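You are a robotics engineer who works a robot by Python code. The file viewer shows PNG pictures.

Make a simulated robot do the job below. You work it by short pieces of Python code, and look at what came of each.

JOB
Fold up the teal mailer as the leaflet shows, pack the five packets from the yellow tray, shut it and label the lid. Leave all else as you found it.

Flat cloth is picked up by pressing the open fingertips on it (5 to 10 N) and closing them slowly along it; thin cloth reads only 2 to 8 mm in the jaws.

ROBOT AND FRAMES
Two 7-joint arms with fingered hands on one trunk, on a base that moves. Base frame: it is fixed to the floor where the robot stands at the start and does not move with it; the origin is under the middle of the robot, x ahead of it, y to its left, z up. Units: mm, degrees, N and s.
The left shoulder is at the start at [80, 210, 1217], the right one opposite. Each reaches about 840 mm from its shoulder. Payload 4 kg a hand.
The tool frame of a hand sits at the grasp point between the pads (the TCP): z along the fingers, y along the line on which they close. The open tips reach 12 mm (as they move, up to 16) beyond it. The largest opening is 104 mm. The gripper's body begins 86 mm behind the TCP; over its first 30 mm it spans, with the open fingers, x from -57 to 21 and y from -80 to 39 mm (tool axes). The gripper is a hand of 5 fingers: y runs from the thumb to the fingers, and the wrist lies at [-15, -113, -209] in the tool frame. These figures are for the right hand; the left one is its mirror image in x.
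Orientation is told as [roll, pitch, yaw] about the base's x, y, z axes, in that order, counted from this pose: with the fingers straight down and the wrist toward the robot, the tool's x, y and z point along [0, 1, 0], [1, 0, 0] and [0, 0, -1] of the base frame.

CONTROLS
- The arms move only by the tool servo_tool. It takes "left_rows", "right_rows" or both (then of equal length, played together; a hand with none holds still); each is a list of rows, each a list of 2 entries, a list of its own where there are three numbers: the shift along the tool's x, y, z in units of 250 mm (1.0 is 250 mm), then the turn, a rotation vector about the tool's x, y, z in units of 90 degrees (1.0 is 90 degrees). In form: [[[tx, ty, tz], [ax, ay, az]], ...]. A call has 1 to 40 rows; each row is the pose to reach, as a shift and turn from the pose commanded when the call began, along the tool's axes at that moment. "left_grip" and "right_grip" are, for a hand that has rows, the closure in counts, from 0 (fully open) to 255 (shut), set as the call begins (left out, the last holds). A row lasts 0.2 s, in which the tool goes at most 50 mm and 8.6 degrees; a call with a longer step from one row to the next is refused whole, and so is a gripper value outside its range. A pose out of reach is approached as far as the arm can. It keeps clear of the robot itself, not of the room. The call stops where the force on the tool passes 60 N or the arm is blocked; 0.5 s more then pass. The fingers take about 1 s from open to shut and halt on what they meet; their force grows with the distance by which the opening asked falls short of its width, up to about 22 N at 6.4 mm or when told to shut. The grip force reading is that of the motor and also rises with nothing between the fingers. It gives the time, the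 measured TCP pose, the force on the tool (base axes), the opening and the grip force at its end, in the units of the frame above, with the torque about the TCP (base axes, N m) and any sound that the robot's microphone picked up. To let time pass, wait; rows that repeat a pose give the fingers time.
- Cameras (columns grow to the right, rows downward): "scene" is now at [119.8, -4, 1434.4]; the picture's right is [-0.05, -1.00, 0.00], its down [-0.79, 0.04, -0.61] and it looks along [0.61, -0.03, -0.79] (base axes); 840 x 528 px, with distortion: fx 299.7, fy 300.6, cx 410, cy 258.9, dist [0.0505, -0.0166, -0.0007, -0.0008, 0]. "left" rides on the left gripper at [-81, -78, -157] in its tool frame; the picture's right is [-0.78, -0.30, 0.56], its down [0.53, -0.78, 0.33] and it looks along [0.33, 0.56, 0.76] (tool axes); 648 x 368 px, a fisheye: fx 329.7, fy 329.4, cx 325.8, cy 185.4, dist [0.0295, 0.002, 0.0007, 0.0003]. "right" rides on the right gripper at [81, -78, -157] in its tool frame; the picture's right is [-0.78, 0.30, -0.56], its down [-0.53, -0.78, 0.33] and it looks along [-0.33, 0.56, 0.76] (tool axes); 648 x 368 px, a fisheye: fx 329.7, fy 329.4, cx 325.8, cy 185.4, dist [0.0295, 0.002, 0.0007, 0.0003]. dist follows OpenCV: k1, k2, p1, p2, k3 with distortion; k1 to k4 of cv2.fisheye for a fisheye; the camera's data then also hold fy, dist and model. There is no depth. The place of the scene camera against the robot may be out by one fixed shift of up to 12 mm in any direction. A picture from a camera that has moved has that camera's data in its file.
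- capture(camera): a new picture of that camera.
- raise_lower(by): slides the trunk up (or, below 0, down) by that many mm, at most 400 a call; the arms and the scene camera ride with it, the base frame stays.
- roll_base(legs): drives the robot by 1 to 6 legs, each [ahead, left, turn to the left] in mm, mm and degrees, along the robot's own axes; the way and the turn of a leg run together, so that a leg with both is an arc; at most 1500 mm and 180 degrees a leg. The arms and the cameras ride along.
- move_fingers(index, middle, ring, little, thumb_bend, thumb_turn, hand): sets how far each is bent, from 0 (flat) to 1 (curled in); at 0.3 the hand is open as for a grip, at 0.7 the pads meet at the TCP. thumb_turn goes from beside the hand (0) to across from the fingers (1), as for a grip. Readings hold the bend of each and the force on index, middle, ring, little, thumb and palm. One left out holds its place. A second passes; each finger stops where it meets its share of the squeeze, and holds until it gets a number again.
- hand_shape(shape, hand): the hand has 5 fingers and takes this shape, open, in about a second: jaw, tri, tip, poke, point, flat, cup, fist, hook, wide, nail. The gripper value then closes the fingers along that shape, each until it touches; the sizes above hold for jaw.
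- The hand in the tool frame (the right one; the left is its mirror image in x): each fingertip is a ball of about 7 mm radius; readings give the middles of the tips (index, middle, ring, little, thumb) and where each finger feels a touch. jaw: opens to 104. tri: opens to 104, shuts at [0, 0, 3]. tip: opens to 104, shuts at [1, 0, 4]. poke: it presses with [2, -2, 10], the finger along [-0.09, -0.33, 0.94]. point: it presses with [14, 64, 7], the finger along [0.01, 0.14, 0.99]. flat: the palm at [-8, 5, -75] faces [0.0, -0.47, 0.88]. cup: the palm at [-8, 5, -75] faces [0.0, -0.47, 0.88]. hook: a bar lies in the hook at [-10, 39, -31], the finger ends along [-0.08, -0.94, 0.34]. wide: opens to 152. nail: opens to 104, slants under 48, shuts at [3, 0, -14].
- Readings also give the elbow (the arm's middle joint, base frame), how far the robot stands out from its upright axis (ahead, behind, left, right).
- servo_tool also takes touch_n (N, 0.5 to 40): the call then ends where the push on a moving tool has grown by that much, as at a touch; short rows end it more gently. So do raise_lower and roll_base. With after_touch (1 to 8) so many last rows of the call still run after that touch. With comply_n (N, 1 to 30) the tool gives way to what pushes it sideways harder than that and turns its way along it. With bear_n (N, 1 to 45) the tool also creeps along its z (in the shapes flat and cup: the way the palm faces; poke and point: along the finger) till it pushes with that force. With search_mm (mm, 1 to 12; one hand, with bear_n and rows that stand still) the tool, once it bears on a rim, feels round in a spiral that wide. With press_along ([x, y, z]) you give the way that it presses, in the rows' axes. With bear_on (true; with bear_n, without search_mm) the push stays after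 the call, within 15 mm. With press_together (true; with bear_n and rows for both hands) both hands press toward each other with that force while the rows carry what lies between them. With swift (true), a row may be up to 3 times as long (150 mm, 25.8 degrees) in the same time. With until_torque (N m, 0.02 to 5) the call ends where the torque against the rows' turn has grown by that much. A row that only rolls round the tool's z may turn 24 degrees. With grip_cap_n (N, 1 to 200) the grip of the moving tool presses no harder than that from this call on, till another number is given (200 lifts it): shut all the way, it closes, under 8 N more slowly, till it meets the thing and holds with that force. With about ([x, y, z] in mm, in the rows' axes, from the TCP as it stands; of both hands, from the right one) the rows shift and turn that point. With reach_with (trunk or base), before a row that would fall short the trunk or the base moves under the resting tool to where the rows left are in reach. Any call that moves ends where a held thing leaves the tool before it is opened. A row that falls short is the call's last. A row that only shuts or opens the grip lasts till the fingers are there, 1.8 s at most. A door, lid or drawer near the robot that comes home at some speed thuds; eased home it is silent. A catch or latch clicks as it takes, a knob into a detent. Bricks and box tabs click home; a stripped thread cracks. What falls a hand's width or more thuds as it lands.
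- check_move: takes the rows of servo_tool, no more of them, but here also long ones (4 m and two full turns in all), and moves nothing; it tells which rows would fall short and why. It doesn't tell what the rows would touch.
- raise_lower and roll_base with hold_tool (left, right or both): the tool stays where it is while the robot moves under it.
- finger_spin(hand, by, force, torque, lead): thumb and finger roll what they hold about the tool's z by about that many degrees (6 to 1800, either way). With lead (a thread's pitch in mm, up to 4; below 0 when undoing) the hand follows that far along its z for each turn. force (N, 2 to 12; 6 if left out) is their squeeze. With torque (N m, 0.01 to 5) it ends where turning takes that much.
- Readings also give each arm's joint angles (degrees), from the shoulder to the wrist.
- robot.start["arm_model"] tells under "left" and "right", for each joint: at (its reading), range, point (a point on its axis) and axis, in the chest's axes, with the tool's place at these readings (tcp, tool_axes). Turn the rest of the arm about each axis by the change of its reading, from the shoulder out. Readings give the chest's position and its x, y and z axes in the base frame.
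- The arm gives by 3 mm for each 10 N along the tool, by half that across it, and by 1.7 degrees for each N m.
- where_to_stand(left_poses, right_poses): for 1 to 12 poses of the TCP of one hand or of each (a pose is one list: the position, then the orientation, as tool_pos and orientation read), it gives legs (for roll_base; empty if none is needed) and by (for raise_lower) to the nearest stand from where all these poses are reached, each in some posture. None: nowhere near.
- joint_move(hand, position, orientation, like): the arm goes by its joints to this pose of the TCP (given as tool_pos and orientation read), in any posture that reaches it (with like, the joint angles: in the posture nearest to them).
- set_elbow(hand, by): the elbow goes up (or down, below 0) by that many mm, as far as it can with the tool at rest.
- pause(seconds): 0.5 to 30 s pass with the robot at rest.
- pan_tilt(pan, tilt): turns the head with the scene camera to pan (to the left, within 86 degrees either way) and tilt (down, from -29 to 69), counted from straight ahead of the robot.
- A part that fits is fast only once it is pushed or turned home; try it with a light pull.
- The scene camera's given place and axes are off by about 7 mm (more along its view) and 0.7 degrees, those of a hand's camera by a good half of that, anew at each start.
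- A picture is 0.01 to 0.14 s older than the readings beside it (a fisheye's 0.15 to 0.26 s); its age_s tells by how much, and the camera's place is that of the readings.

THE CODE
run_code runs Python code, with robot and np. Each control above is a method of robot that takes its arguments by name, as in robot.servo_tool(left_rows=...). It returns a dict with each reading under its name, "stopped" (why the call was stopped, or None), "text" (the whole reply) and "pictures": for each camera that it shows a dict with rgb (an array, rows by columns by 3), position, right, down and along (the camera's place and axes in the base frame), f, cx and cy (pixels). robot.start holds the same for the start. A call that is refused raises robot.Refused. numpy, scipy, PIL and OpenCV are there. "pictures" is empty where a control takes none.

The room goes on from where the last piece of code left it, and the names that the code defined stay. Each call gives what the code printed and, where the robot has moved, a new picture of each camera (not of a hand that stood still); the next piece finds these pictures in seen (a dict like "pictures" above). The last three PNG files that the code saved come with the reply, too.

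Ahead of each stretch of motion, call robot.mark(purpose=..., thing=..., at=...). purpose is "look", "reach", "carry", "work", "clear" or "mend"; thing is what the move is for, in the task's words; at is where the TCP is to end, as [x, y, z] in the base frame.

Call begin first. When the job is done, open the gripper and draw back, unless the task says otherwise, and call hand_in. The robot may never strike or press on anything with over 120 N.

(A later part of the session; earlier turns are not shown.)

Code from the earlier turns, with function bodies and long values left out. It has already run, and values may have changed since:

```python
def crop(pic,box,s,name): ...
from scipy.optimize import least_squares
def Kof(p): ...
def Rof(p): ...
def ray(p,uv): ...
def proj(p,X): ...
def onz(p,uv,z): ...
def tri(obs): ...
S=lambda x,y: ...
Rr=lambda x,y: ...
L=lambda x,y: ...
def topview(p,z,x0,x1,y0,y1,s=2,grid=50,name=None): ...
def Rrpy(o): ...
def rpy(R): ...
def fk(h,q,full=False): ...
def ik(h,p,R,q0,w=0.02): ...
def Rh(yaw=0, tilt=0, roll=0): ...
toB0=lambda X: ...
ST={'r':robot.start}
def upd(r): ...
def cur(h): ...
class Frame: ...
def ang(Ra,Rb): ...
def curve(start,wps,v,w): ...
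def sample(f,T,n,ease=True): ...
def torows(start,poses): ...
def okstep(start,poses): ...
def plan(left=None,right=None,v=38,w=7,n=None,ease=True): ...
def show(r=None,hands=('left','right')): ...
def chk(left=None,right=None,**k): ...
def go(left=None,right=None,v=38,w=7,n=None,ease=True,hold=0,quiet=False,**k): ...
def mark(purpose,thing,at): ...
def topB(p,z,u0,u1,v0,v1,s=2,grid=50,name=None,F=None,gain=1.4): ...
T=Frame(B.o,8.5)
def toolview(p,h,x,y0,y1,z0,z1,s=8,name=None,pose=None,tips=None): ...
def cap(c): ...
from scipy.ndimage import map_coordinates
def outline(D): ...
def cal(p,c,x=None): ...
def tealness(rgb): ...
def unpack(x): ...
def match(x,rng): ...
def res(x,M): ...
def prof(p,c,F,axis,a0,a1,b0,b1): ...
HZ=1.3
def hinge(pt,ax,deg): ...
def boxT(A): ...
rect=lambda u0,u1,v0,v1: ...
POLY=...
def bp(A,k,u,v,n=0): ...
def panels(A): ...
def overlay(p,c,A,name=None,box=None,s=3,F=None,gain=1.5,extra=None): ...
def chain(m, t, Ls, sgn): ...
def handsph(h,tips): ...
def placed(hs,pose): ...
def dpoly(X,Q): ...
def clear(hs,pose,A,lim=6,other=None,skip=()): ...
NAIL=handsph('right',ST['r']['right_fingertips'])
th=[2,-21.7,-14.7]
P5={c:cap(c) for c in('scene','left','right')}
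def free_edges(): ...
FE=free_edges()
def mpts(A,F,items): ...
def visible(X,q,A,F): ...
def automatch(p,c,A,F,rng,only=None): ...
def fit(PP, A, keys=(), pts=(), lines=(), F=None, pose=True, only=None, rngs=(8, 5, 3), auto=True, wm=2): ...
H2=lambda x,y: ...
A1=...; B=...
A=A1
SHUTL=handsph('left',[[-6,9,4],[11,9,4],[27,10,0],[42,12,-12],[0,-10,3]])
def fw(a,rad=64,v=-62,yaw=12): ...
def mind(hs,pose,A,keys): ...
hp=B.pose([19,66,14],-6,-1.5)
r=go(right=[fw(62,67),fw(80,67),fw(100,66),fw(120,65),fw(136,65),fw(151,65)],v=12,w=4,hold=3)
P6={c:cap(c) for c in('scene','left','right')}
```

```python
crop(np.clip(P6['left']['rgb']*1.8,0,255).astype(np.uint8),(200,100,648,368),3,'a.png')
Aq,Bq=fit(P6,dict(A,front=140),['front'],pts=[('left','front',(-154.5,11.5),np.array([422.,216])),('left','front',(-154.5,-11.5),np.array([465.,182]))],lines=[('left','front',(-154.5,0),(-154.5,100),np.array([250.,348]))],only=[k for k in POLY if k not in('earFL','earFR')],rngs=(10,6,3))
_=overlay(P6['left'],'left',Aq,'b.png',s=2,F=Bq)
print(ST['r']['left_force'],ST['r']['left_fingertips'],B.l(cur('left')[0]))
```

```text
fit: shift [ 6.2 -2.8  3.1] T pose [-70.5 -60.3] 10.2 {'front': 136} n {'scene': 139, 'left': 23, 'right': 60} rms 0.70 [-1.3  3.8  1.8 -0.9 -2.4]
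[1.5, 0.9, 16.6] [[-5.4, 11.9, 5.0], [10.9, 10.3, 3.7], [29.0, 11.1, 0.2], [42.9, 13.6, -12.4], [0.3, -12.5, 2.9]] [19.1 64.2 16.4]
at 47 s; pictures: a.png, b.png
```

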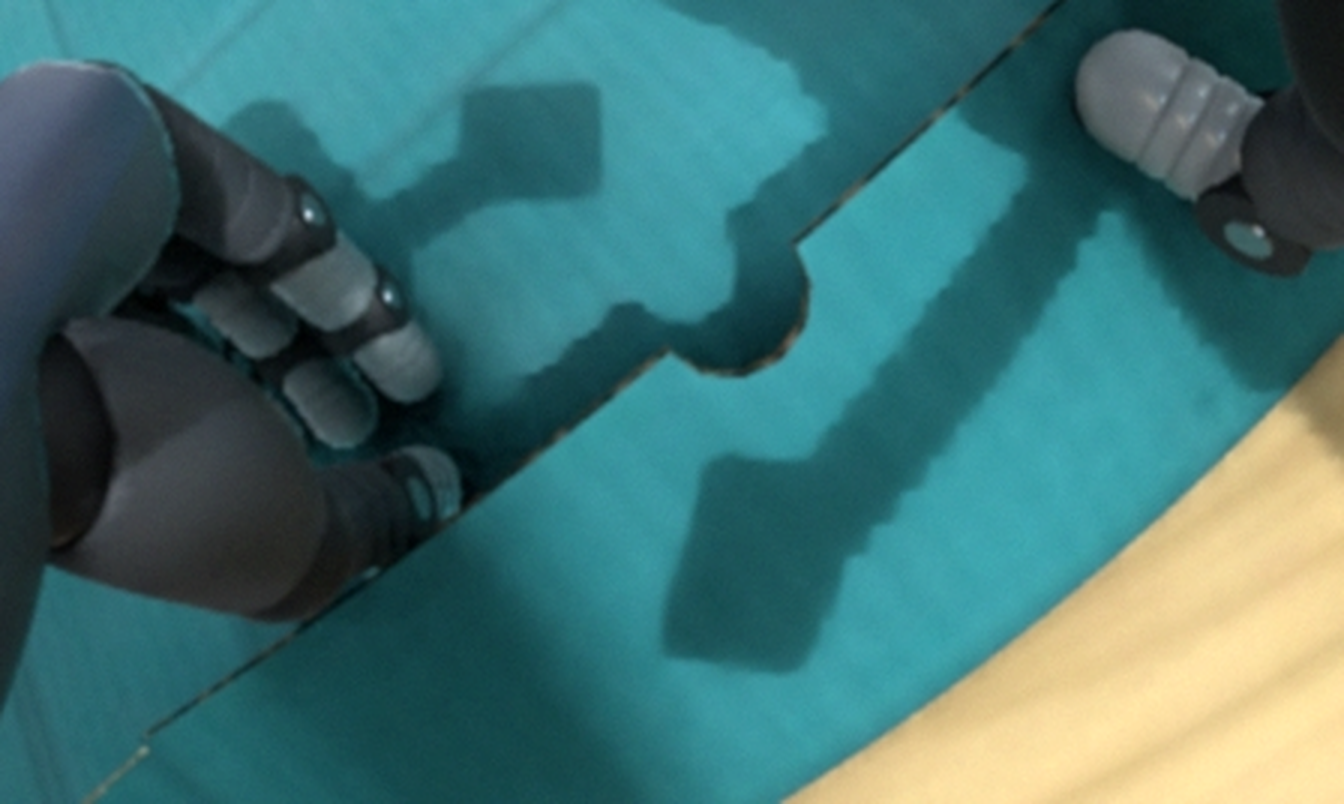

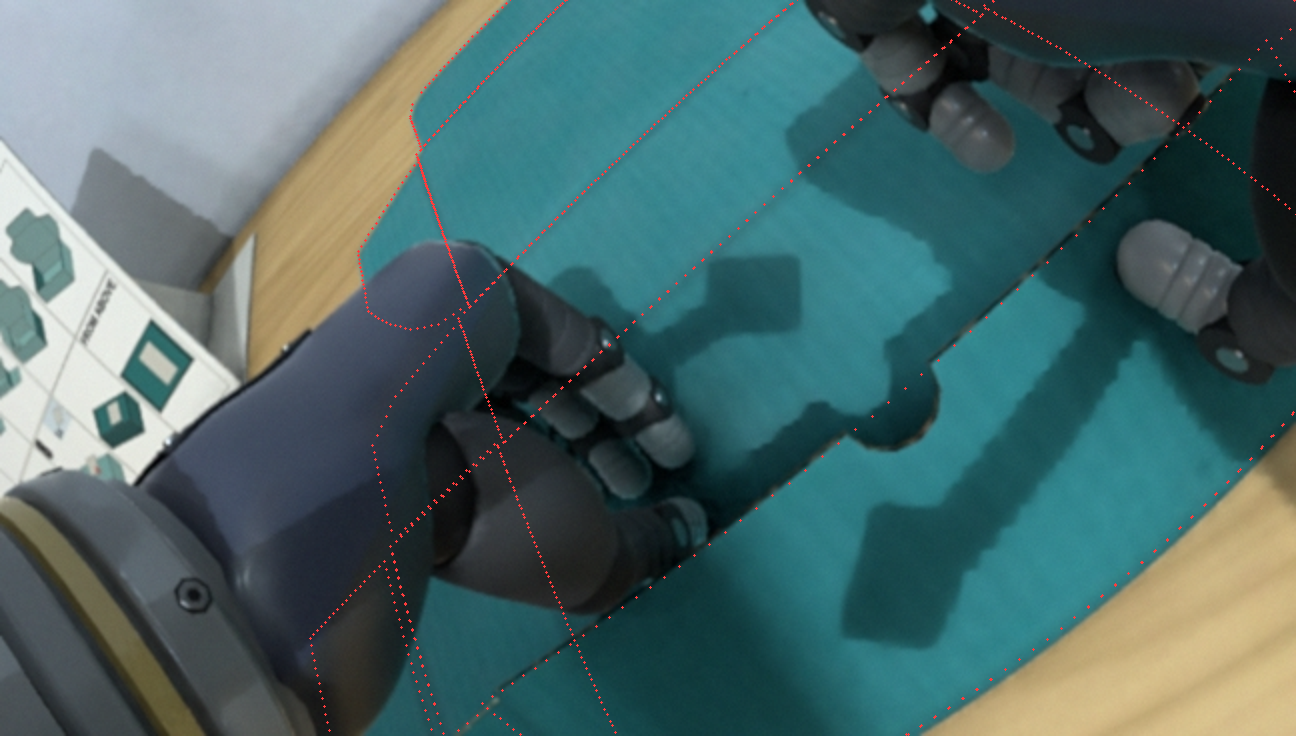

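```python
B=Bq
mark('clear','front wall of the mailer',fw(72,80)[0])
r=go(right=[fw(115,64),fw(95,66),fw(76,68),fw(66,80)],v=14,w=4)
P7={c:cap(c) for c in('scene','left','right')}
_=overlay(P7['right'],'right',dict(A,front=78),'a.png',s=2)
```

```text
t 49.0 stopped: None
right B [-93.3 -58.4  57. ] rpyB [  0.1 -14.9  12.1] F [0.4 0.5 0.5] gap 30.1 ff [0.0, 0.0, 0.0, 0.1, 0.0, 0.0]
   idx [-75.9 -52.9  76.5] mid [-107.4  -70.6  101.8] thumb [-119.5  -61.4   65.4] q [-30.  -1.  14. 109.   6. -56.  -7.]
  >> left_touch: [[-10.1, 11.7, 11.1], [7.9, 8.0, 11.0], -, -, [-3.9, -13.2, 12.3]]
at 49 s; pictures: scene, right, left, a.png
```

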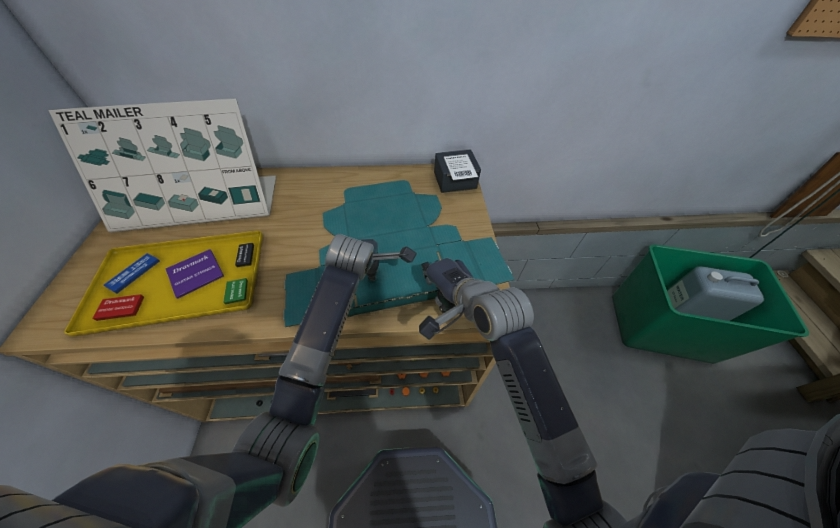

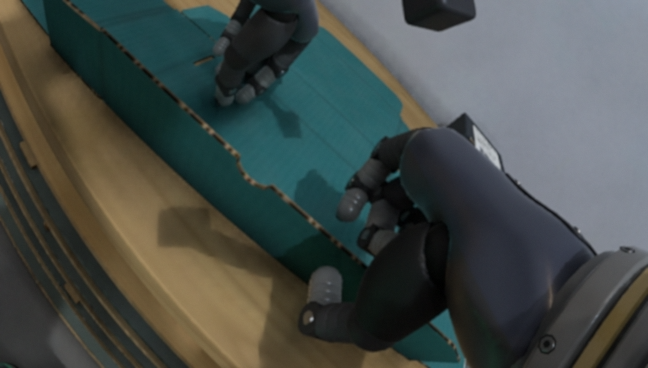

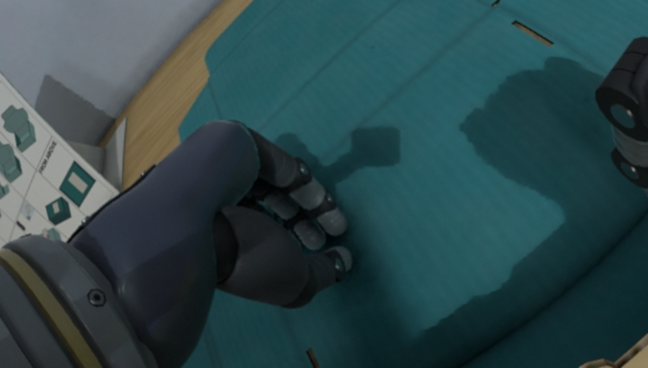

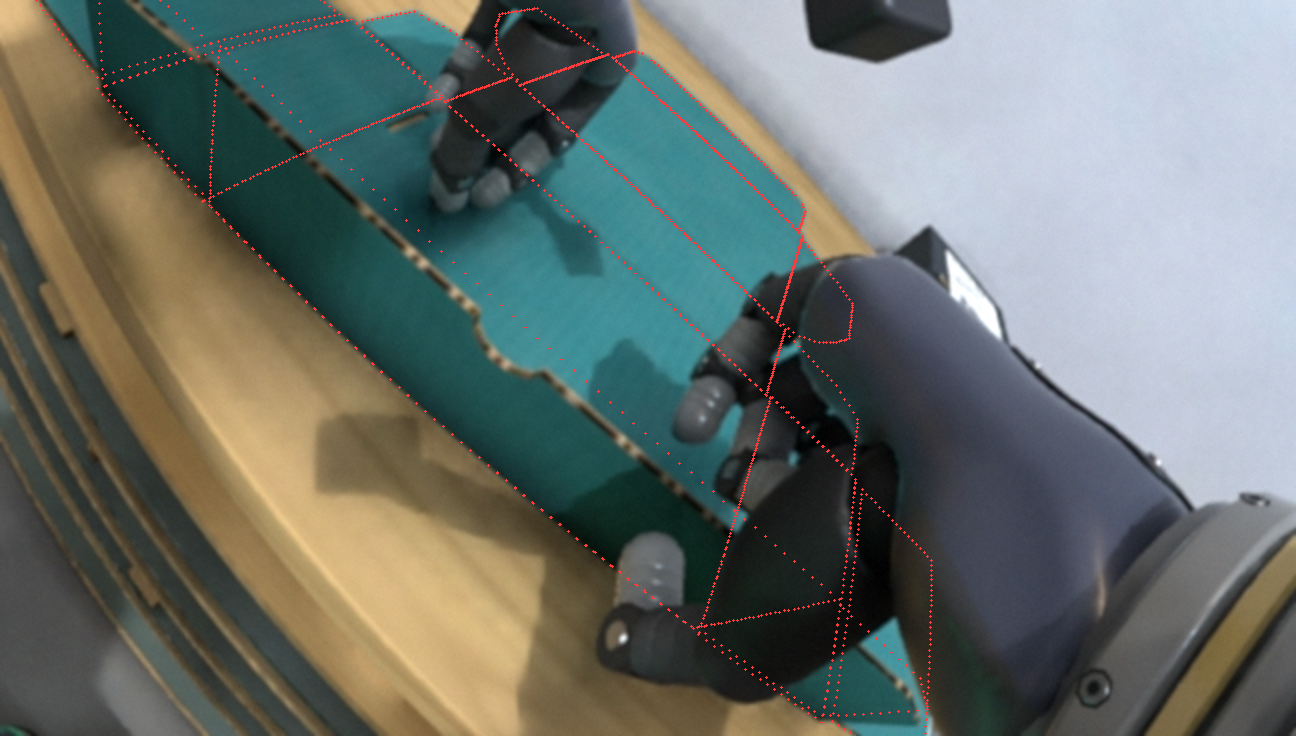

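```python
A,B=fit(P7,dict(A,front=73),['front'],pts=[('right','front',(-154.5,11.5),H2(476,310)),('right','front',(-154.5,-11.5),H2(543,373))],lines=[('right','front',(-154.5,0),(-154.5,100),H2(300,147))],only=[k for k in POLY if k not in('earFL','earFR')])
_=overlay(P7['scene'],'scene',A,'b.png',box=(260,140,540,360),s=5)
r=ST['r']; print(B.l(r['chest position']),r['robot x, y, heading'],B.yaw, T.l(r['chest position']))
```

```text
fit: shift [ 0.6  0.4 -0.2] T pose [-70.  -59.8] 10.0 {'front': 73} n {'scene': 100, 'left': 23, 'right': 45} rms 0.32 [-0.4  0.1  0.5 -0.6  0.4]
[-545.2   87.6  416.9] [91.2, -115.5, 8.8] 18.514481676723342 [-622.1  -68.4  416.9]
at 49 s; pictures: b.png
```

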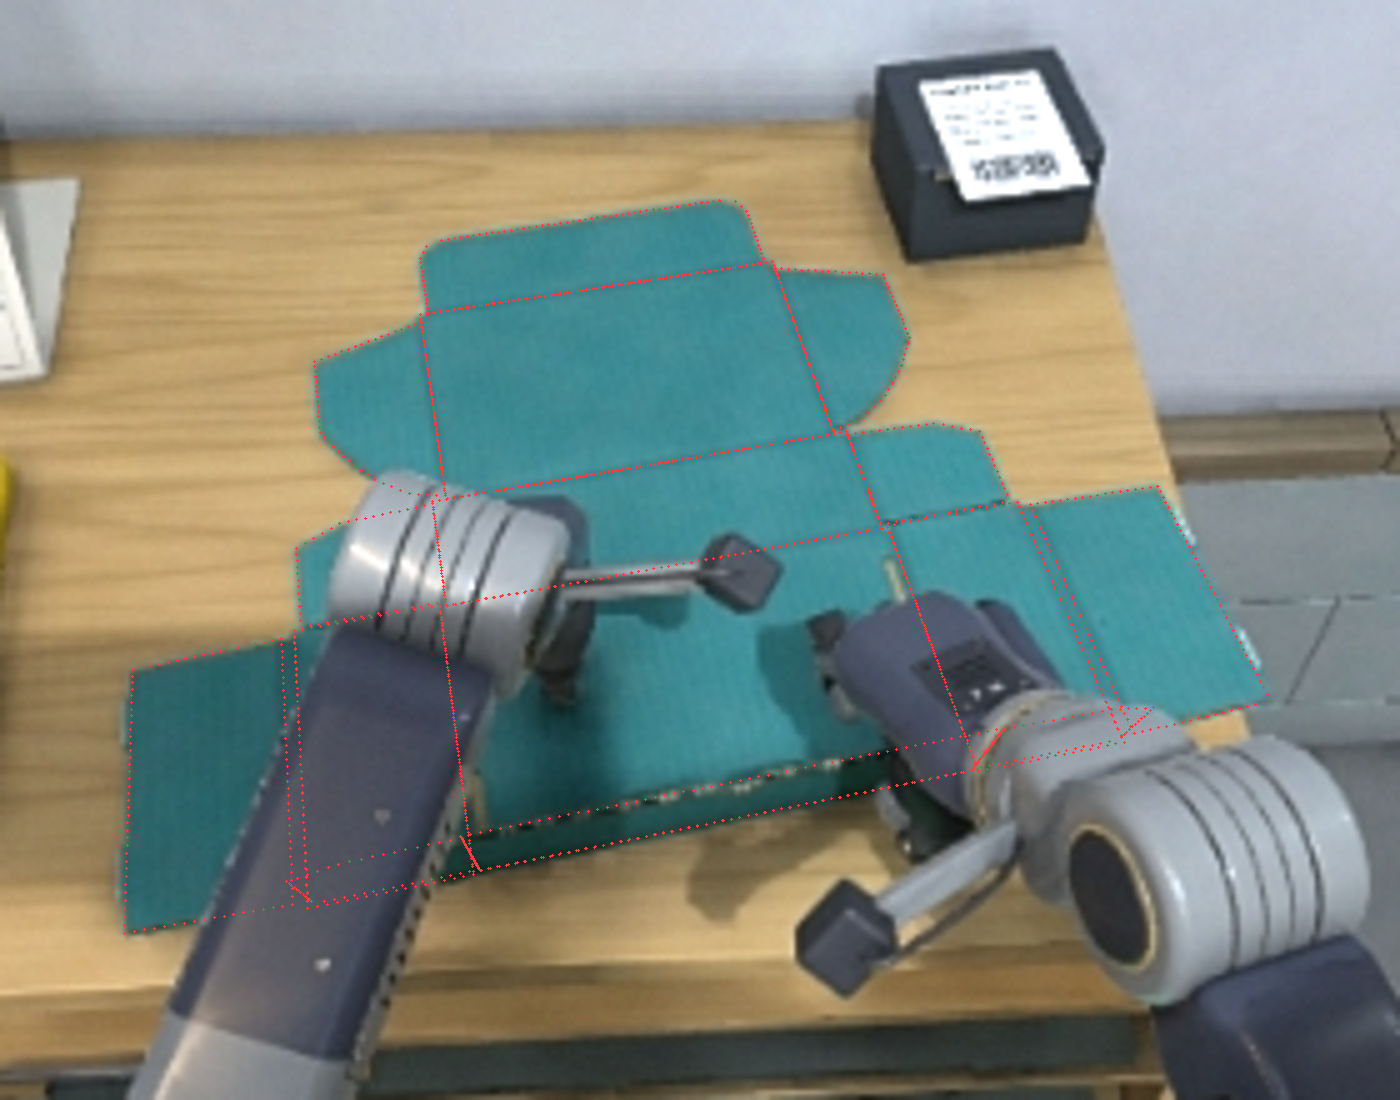

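```python
bb=[0,.15,.3,.45,.6,.7,.95]
FT={0:[(11,96.5,-25),(5.5,82.4,-13),(6,58,3),(6,39,7),(6,19,4.7),(6,7,4),(5,-6,-48)],
    1:[(-10.5,105.5,-19),(-11,86,-11),(-11,59.4,4.3),(-11,40,7.5),(-11,20.8,3.8),(-11,7,4),(-9,-4.3,-49)],
    2:[(-33,98,-24),(-28,81,-14),(-28,60,0),(-28,41,3),(-27,21,.4),(-27,8,0),(-25,-7,-55)],
    3:[(-54,78,-38),(-45,70,-29),(-43,57,-19),(-43,40,-14),(-43,22,-12.3),(-42,10,-12),(-37,-8.7,-61)]}
def tipsof(h,b,thumb):
    b=np.broadcast_to(b,4); t=[[np.interp(b[i],bb,[x[k] for x in FT[i]]) for k in range(3)] for i in range(4)]+[list(thumb)]
    return np.array(t)*([-1,1,1] if h=='left' else 1)
out=[]
for b in (.3,.4,.5,.6):
    tp=tipsof('right',b,(42,15,-55)); hs=handsph('right',tp)
    for yaw in (0,15,30,50,70,90):
      for tl in (5,15,25):
        for u in (-30,-15,0,15,30):
            ps=B.at([u,-25,9.5],tp[1],yaw,tl)
            f=mind(hs,ps,A,['front','earFR']); k=mind(hs,ps,dict(A,back=134),['back','lid','tuck','dustR','earBR'])
            out.append((round(min(f,k)),b,yaw,tl,u,round(f),round(k)))
out.sort(reverse=True); print(*out[:25],sep='\n')
```

```text
(-1, 0.5, 0, 15, 0, -1, 5)
(-2, 0.6, 0, 15, -15, -2, 6)
(-2, 0.4, 0, 15, 15, -2, -1)
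(-3, 0.4, 70, 25, -15, -2, -3)
(-3, 0.4, 15, 15, 15, -3, -2)
(-5, 0.6, 0, 15, 0, 1, -5)
(-5, 0.5, 15, 15, 0, -5, 2)
(-6, 0.5, 30, 15, 0, -4, -6)
(-6, 0.5, 0, 15, 15, 0, -6)
(-6, 0.3, 70, 25, 0, 7, -6)
(-6, 0.3, 15, 5, -30, -6, 24)
(-7, 0.6, 30, 15, -15, -7, -4)
(-7, 0.6, 15, 15, -15, -7, 3)
(-7, 0.6, 0, 5, -30, -6, -7)
(-7, 0.4, 30, 15, -30, -7, 25)
(-7, 0.3, 70, 25, -15, -7, 5)
(-8, 0.6, 15, 15, 0, 1, -8)
(-8, 0.5, 50, 15, -15, -8, -6)
(-8, 0.4, 30, 15, 15, -2, -8)
(-8, 0.4, 15, 15, -30, -8, 30)
(-8, 0.4, 0, 15, -15, -8, 21)
(-8, 0.3, 30, 15, -15, -8, 23)
(-8, 0.3, 30, 5, -30, -8, 10)
(-8, 0.3, 0, 15, 30, -8, -5)
(-9, 0.6, 70, 25, -30, -6, -9)
at 49 s; pictures: none, as the robot has not moved
```

```python
FLATL=handsph('left',tipsof('left',0,(42,15,-55)))
iL=[-11,96.5,-25]
def ikB(h,pose,q0=None,shift=(0,0,0),w=0.02):
    r=ST['r']; Rc=np.array(r['chest axes']).T; c=np.array(r['chest position'])+T.R@np.array(shift,float)
    q,e=ik(h,Rc.T@(pose[0]-c),Rc.T@pose[1],np.array(r[h+'_joint angles']) if q0 is None else q0,w)
    return q,e
def lidpose(a,rad=140,v=120,n=-9.5):
    yaw=np.interp(a,[0,15,40,65,90,134],[-60,-62,-74,-85,-90,-90]); tl=np.interp(a,[0,15,40,90,134],[10,14,26,30,24])
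    return B.at(bp(dict(A,back=a),'back',79.3+rad,v,n),iL,yaw,tl)
HOLDR=handsph('right',tipsof('right',.5,(42,15,-55))); mR=tipsof('right',.5,(42,15,-55))[1]
holdR=B.at([-5,-15,9.5],mR,0,16)
for sh in ((0,0,0),(60,0,0)):
  q=None
  for a in (8,20,40,65,90,110,134):
    ps=lidpose(a); q,e=ikB('left',ps,q,sh)
    print(sh,a,q.round(),round(e),clear(FLATL,ps,dict(A,back=a),other=(HOLDR,holdR),lim=4) if sh[0] else '')
```

```text
(0, 0, 0) 8 [ 16.  63.  29.   2.  27. -56. -97.] 19 
(0, 0, 0) 20 [  17.   64.   30.    2.   30.  -60. -101.] 19 
(0, 0, 0) 40 [  19.   65.   32.    2.   36.  -71. -110.] 33 
(0, 0, 0) 65 [  20.   68.   29.    2.   36.  -84. -112.] 29 
(0, 0, 0) 90 [  21.   67.   29.    2.   36.  -92. -114.] 2 
(0, 0, 0) 110 [  12.   50.   30.   38.   38. -106. -104.] 0 
(0, 0, 0) 134 [   8.   39.   31.   55.   40. -110. -102.] 0 
(60, 0, 0) 8 [ 13.  48.  18.  29.  37. -68. -90.] 0 {'earBL:thumb3': 3, 'dustL:ring2': -9, 'dustL:little3': -6, 'dustL:middle1': -9, 'dustL:middle2': -8, 'dustL:middle3': 2, 'dustL:index2': -8, 'dustL:index1': -3, 'dustL:ring3': 0, 'dustL:ring1': -10, 'dustL:index3': -7, 'dustL:little2': -7, 'table:thumb1': -2, 'table:thumb3': -2, 'table:middle3': 0, 'table:ring3': 4, 'table:thumb2': -3, 'other:thumb3-index2': 217}
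(60, 0, 0) 20 [ 15.  49.  19.  28.  40. -73. -94.] 0 {'dustL:ring2': -1, 'dustL:little3': 3, 'dustL:middle1': -9, 'dustL:middle2': -4, 'dustL:index2': -8, 'dustL:index1': -4, 'dustL:palm': 3, 'dustL:ring1': -5, 'dustL:index3': -7, 'dustL:little2': 2, 'other:thumb3-index1': 220}
(60, 0, 0) 40 [  19.   57.   22.   14.   45.  -81. -107.] 0 {'dustL:middle1': 2, 'dustL:index2': -9, 'dustL:index1': -10, 'dustL:palm': 4, 'dustL:index3': -4, 'other:index3-index1': 214}
(60, 0, 0) 65 [  19.   57.   21.   20.   45.  -94. -107.] 0 {'dustL:index2': -3, 'dustL:index1': -4, 'dustL:palm': 4, 'dustL:index3': -1, 'other:index3-index1': 188}
(60, 0, 0) 90 [  16.   47.   22.   40.   48. -106. -102.] 0 {'dustL:index2': 1, 'dustL:index1': 1, 'dustL:index3': 1, 'other:index3-palm': 157}
(60, 0, 0) 110 [  13.   37.   23.   59.   50. -112.  -97.] 0 {'dustL:index2': 2, 'dustL:index1': 2, 'dustL:index3': 1, 'other:index3-thumb3': 122}
(60, 0, 0) 134 [  11.   27.   23.   71.   51. -113.  -96.] 0 {'dustL:index3': 1, 'dustL:index2': 3, 'other:middle3-thumb3': 83}
at 49 s; pictures: none, as the robot has not moved
```

```python
def hs_now(h): return handsph(h,ST['r'][h+'_fingertips'])
def sweep(left=None,right=None,A_=None,hl=None,hr=None,lim=5,v=20,w=5,skip=()):
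    ps=plan(left,right,v,w); n=len(list(ps.values())[0]); HS={'left':hl or hs_now('left'),'right':hr or hs_now('right')}; out={}
    for i in range(n):
        cp={h:(ps[h][i] if h in ps else cur(h)) for h in HS}
        for h in ps:
            o='left' if h=='right' else 'right'
            for k,d in clear(HS[h],cp[h],A_ or A,lim,other=(HS[o],cp[o]),skip=skip).items():
                k2=h[0]+':'+(k if not k.startswith('other') else 'other')
                if k2 not in out or d<out[k2][0]: out[k2]=(d,'%d/%d'%(i+1,n))+((k,) if k.startswith('other') else ())
    print(out)
Lw=[B.pose([20,85,70],-15,0),B.pose([45,170,110],-50,5)]
Rw=[B.pose([-100,-50,88],12,12),B.pose([-150,35,95],15,8)]
sweep(Lw,Rw); chk(Lw,Rw)
mark('reach','lid and front wall of the mailer',B.w([120,230,100]))
r=go(Lw,Rw,left_grip=0)
r=upd(robot.roll_base(legs=[[65.,60.,0.]]))
r=upd(robot.hand_shape(shape='flat',hand='left')); show(); print(r['left_fingertips'],r['left_bend'],r['robot x, y, heading'])
```

```text
{'l:other': (41, '1/10', 'other:cam-palm'), 'r:other': (41, '1/10', 'other:palm-cam')}
8 rows: every row is in reach
left fingertips at the last pose, as now bent (base frame): [[629.0, 134.0, 895.0], [637.0, 149.0, 895.0], [647.0, 164.0, 899.0], [656.0, 176.0, 911.0], [614.0, 151.0, 896.0]]
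right fingertips at the last pose, as now bent (base frame): [[500.0, -31.0, 911.0], [480.0, -57.0, 940.0], [486.0, -73.0, 948.0], [491.0, -84.0, 955.0], [462.0, -56.0, 906.0]]
t 51.2 stopped: None
left B [ 43.  171.   97.6] rpyB [ -0.5  -3.7 -50.1] F [-0.4  0.   0.3] gap 151.2 ff [0.0, 0.1, 0.0, 0.0, 0.0, 0.0]
   idx [ 89.8 105.1 117.9] mid [103.8 115.5 115.6] thumb [-11.7 236.5 107.1] q [  8.  32.   2.  84.  29. -88. -44.]
right B [-147.8   34.4   94.3] rpyB [ 0.  -8.  14.8] F [-0.3 -0.3  0. ] gap 30.1 ff [0.0, 0.0, 0.1, 0.0, 0.0, 0.0]
   idx [-128.5   41.4  111.5] mid [-156.    23.2  140.7] thumb [-172.7   30.6  105.8] q [-41.   4.   3. 117. -10. -76.  11.]
t 53.8 stopped: None
left B [118.  217.3  96.8] rpyB [ -0.6  -3.6 -50.2] F [-0.7 -0.7  0.2] gap 96.0 ff [0.1, 0.1, 0.1, 0.0, 0.1, 0.0]
   idx [169.3 137.3 127. ] mid [191.6 144.  119.9] thumb [108.6 147.3 146.5] q [  8.  32.   2.  84.  29. -88. -44.]
right B [-74.5  81.8  95.8] rpyB [ 0.  -8.  14.7] F [0.7 0.4 0.1] gap 30.1 ff [0.1, 0.0, 0.0, 0.0, 0.1, 0.0]
   idx [-55.3  88.7 113. ] mid [-82.8  70.6 142.2] thumb [-99.4  78.  107.3] q [-41.   4.   3. 117. -10. -76.  11.]
[[-12.0, 96.1, -24.1], [9.5, 104.7, -16.7], [32.0, 96.8, -24.4], [53.9, 74.6, -34.9], [-52.5, 50.8, -46.1]] [0.01, 0.02, 0.01, 0.0, 0.32, 0.08] [144.5, -48.5, 8.6]
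at 54 s; pictures: scene, right, left
```

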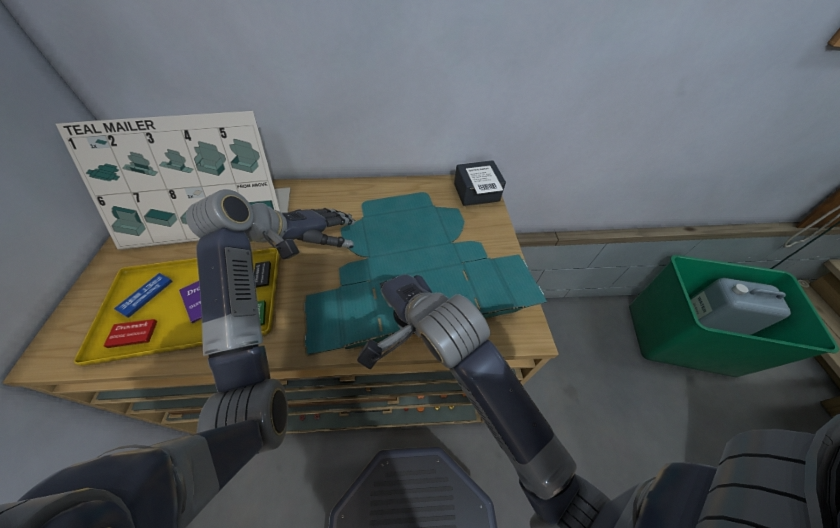

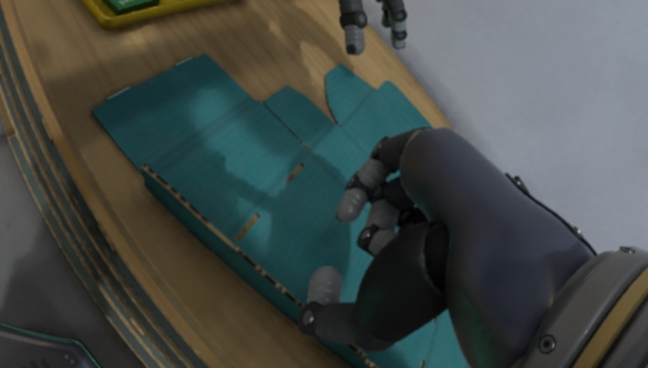

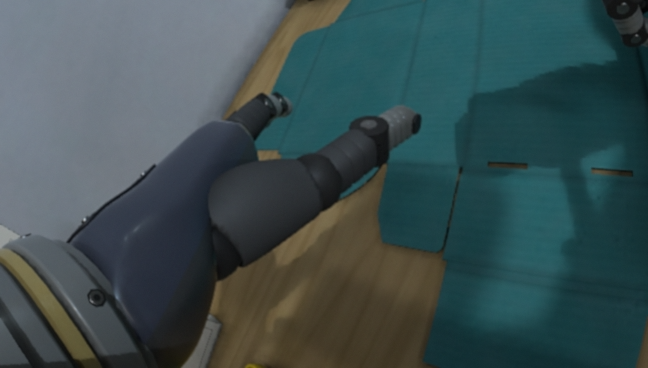

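```python
P8={c:dict(seen[c]) for c in seen}
A,B=fit(P8,A,[],only=[k for k in POLY if k not in('earFL','earFR','front')])
mark('reach','front wall and lid of the mailer',B.w(bp(A,'front',-145,95)))
r=upd(robot.move_fingers(hand='left',thumb_bend=0.95,thumb_turn=0.0)); print(r['left_fingertips'],r['left_bend'])
FLATL=hs_now('left')
_=overlay(cap('left'),'left',A,'a.png',s=2)
_=overlay(cap('scene'),'scene',A,'b.png',box=(180,150,560,390),s=4)
for a in (8,20,40,65,90,134): print(a,{k:v for k,v in clear(FLATL,lidpose(a),dict(A,back=a),lim=8).items() if 'thumb' in k or 'table' in k})
```

```text
fit: shift [-0.6 -0.3  0.1] T pose [-70.5 -60.2] 10.1 {} n {'scene': 93, 'right': 45, 'left': 24} rms 0.30 []
[[-12.0, 96.1, -24.1], [9.7, 106.2, -19.0], [32.4, 98.3, -24.4], [54.7, 74.3, -34.6], [-51.5, 44.0, -51.9]] [0.01, 0.0, 0.0, 0.02, 0.97, 0.0]
8 {'earBL:thumb2': 0, 'earBL:thumb3': 1, 'table:thumb1': 7, 'table:middle2': 5, 'table:middle3': 1, 'table:ring3': 4, 'table:index3': 3, 'table:thumb2': 7}
20 {'earBL:thumb2': 7}
40 {}
65 {}
90 {}
134 {}
at 55 s; pictures: scene, left, a.png, b.png
```

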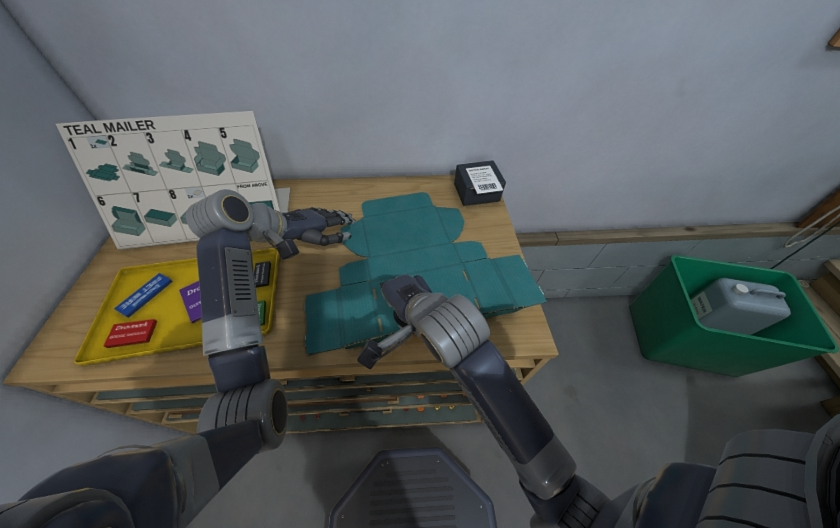

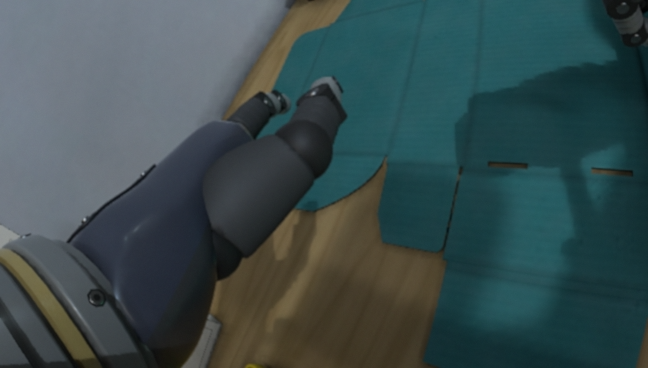

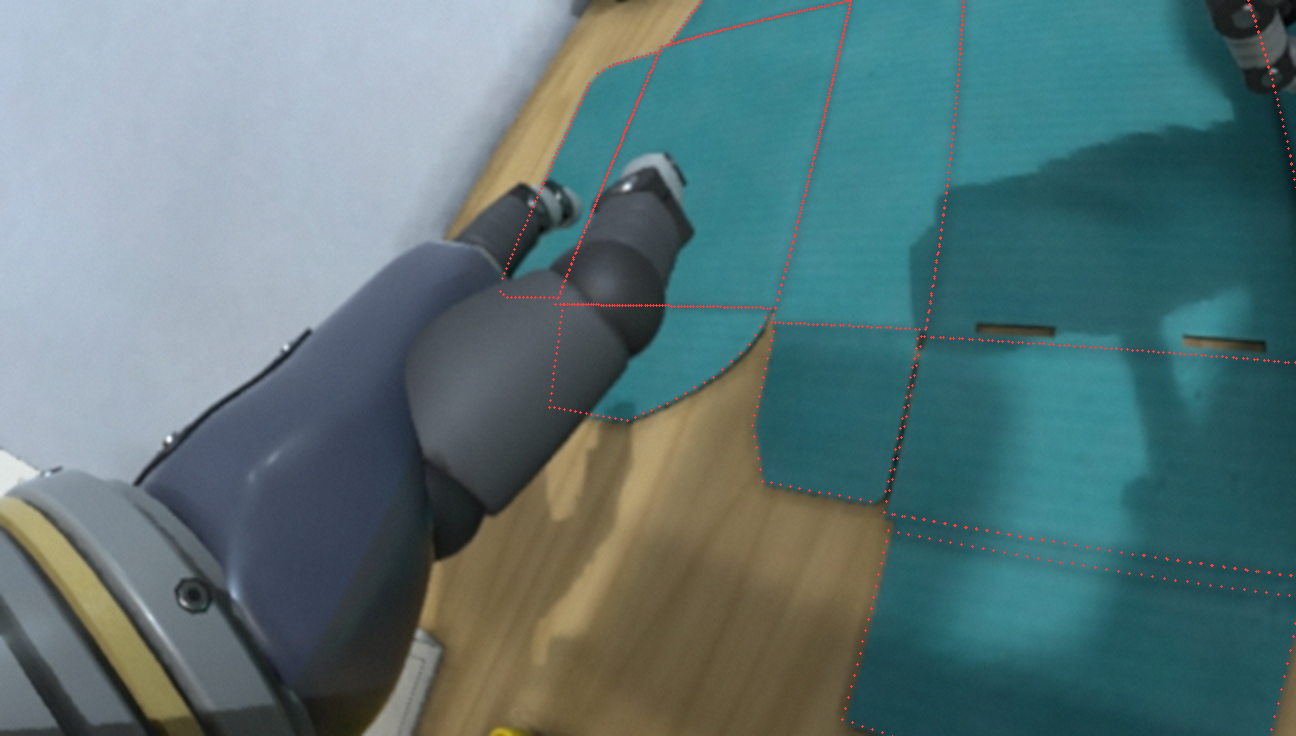

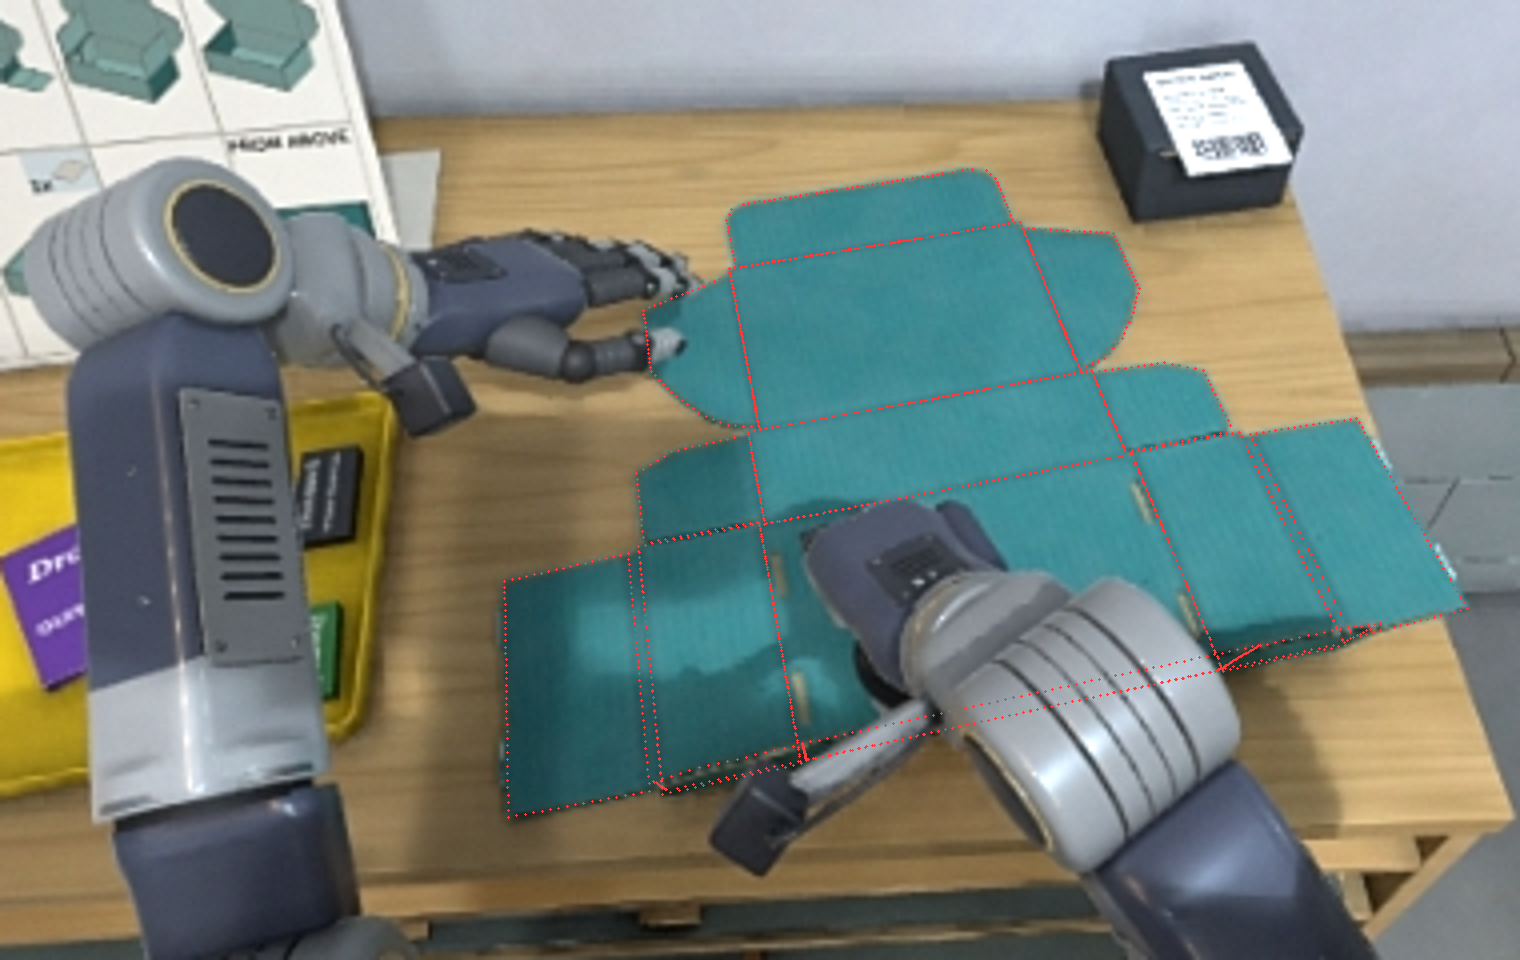

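```python
iL=ST['r']['left_fingertips'][0]
ins=B.at([240,134,14],iL,-65,10); dirI=B.R@np.array([np.cos(np.radians(-65)),np.sin(np.radians(-65)),0])
preI=(ins[0]-70*dirI,ins[1])
mid=[2,0,-14.5]
pin=B.at(bp(A,'front',-143.5,96),mid,0,17); up=bp(A,'front',-180,93)
Rw=[B.at(up,mid,4,14),pin]; Lw=[(preI[0]+[0,0,55]-10*dirI,preI[1]),preI]
sweep(Lw,Rw); chk(Lw,Rw)
print(ikB('left',ins))
r=go(Lw,Rw,v=22,w=5,hold=1)
_=overlay(cap('right'),'right',A,'a.png',s=2)
```

```text
{'l:other': (149, '1/9', 'other:thumb3-index1'), 'r:other': (149, '1/9', 'other:index1-thumb3'), 'r:front:middle2': (-6, '9/9'), 'r:front:middle3': (-4, '9/9'), 'l:table:middle3': (4, '9/9'), 'r:front:ring3': (4, '9/9'), 'r:front:ring2': (0, '9/9')}
5 rows: every row is in reach
left fingertips at the last pose, as now bent (base frame): [[772.0, 224.0, 816.0], [795.0, 231.0, 813.0], [805.0, 253.0, 816.0], [803.0, 287.0, 823.0], [705.0, 238.0, 834.0]]
right fingertips at the last pose, as now bent (base frame): [[533.0, 36.0, 867.0], [504.0, 15.0, 891.0], [504.0, -2.0, 898.0], [505.0, -14.0, 904.0], [492.0, 22.0, 855.0]]
(array([ 11.5,  52.5,   8.9,  22.9,  41.8, -65.5, -87.6]), np.float64(0.033409370736931225))
t 57.7 stopped: None
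left B [183.9 285.7 -22.4] rpyB [  0.1 -10.1 -65. ] F [-0.3  0.2 -0.3] gap 56.8 ff [0.1, 0.0, 0.1, 0.0, 0.0, 0.1]
   idx [211.2 198.7  18.2] mid [235.4 198.1  14.9] thumb [150.9 234.9  37.2] q [ 19.  45.   6.  36.  44. -75. -88.]
right B [-94.9  95.   49.7] rpyB [ -0.2 -17.2  -0.1] F [-1.8 -1.2  2.5] gap 29.6 ff [0.1, 3.4, 0.0, 0.0, 0.0, 0.0]
   idx [-77.5  96.8  69.9] mid [-113.2   85.8   94.2] thumb [-120.2   97.1   57.7] q [-48.  -6.  -6. 111. -39. -66.  48.]
  >> right_touch: [-, [-10.3, 2.1, -23.7], -, -, -]
at 58 s; pictures: scene, right, left, a.png
```

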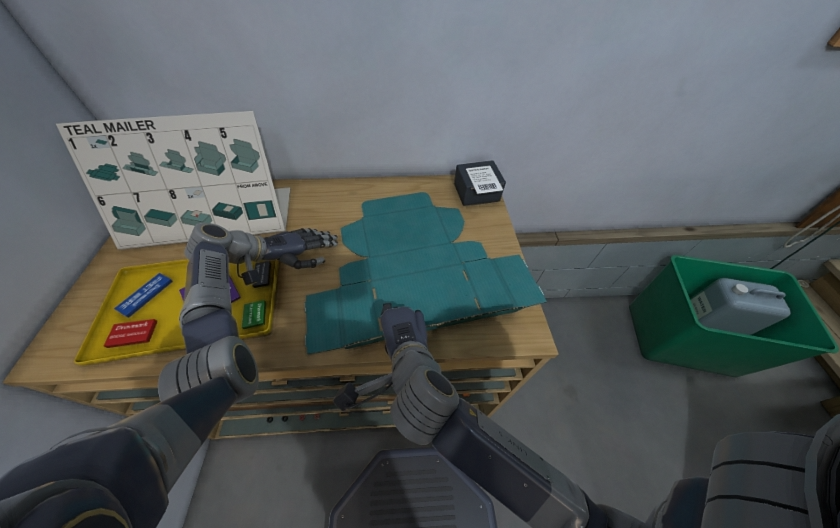

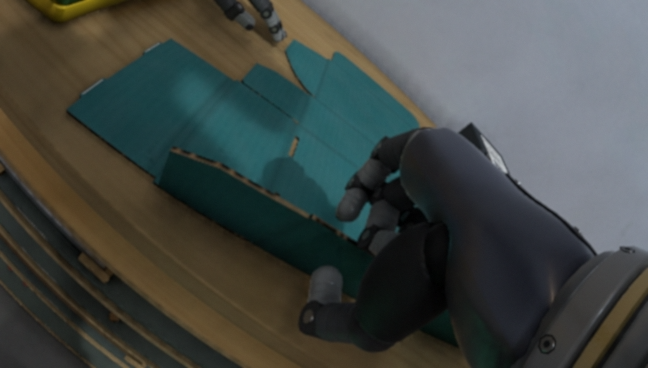

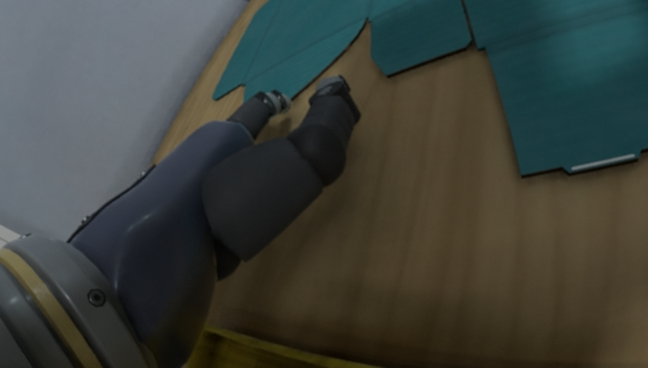

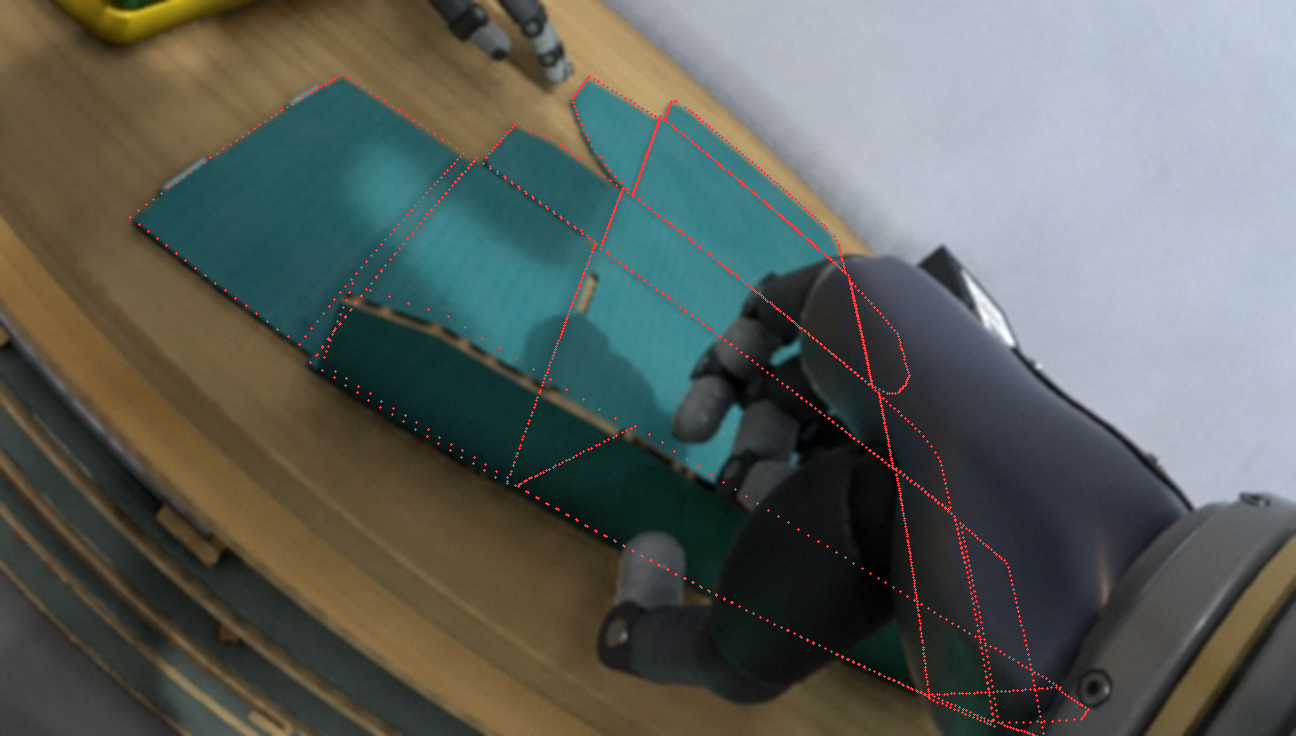

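```python
p,R=cur('right'); p1=p-R[:,2]*2.2
mark('work','mailer blank',p1+[0,0,62])
r=go(right=[(p1,R)],n=1,hold=5,right_grip=255,grip_cap_n=12)
print(r['right_grasp_force'])
p,R=cur('right')
r=go(right=[(p+B.R@[2,-3,62],R)],v=12)
P9={c:cap(c) for c in('scene','left','right')}
crop(np.clip(P9['left']['rgb']*1.8,0,255).astype(np.uint8),(150,0,648,220),3,'a.png')
crop(np.clip(P9['scene']['rgb']*1.4,0,255).astype(np.uint8),(240,170,560,370),4,'b.png')
```

```text
t 59.4 stopped: None
right B [-95.2  96.1  51.4] rpyB [ -0.1 -17.    0.1] F [ 0.2 -0.2  0.3] gap 0.0 ff [0.9, 0.0, 0.1, 0.0, 0.7, 0.0]
   idx [-94.  100.6  65.9] mid [-112.2   87.4   95.1] thumb [-110.    99.2   62.6] q [-48.  -6.  -6. 111. -39. -66.  48.]
  >> right_touch: [[3.9, -1.3, -12.2], -, -, -, [2.9, -3.2, -15.1]]
11.6
t 61.1 stopped: None
right B [-92.   91.1 110. ] rpyB [ -0.2 -16.9  -0.1] F [-0.5  0.8 -0.9] gap 0.0 ff [9.5, 0.1, 0.1, 0.0, 9.6, 0.1]
   idx [-93.   96.4 123. ] mid [-110.4   82.6  165.7] thumb [-105.8   93.9  121.4] q [-48.  -1.  -6. 119. -36. -77.  39.]
  >> right_touch: [[2.9, -2.1, -12.1], -, -, -, [2.1, -5.0, -10.7]]
at 61 s; pictures: scene, right, a.png, b.png
```

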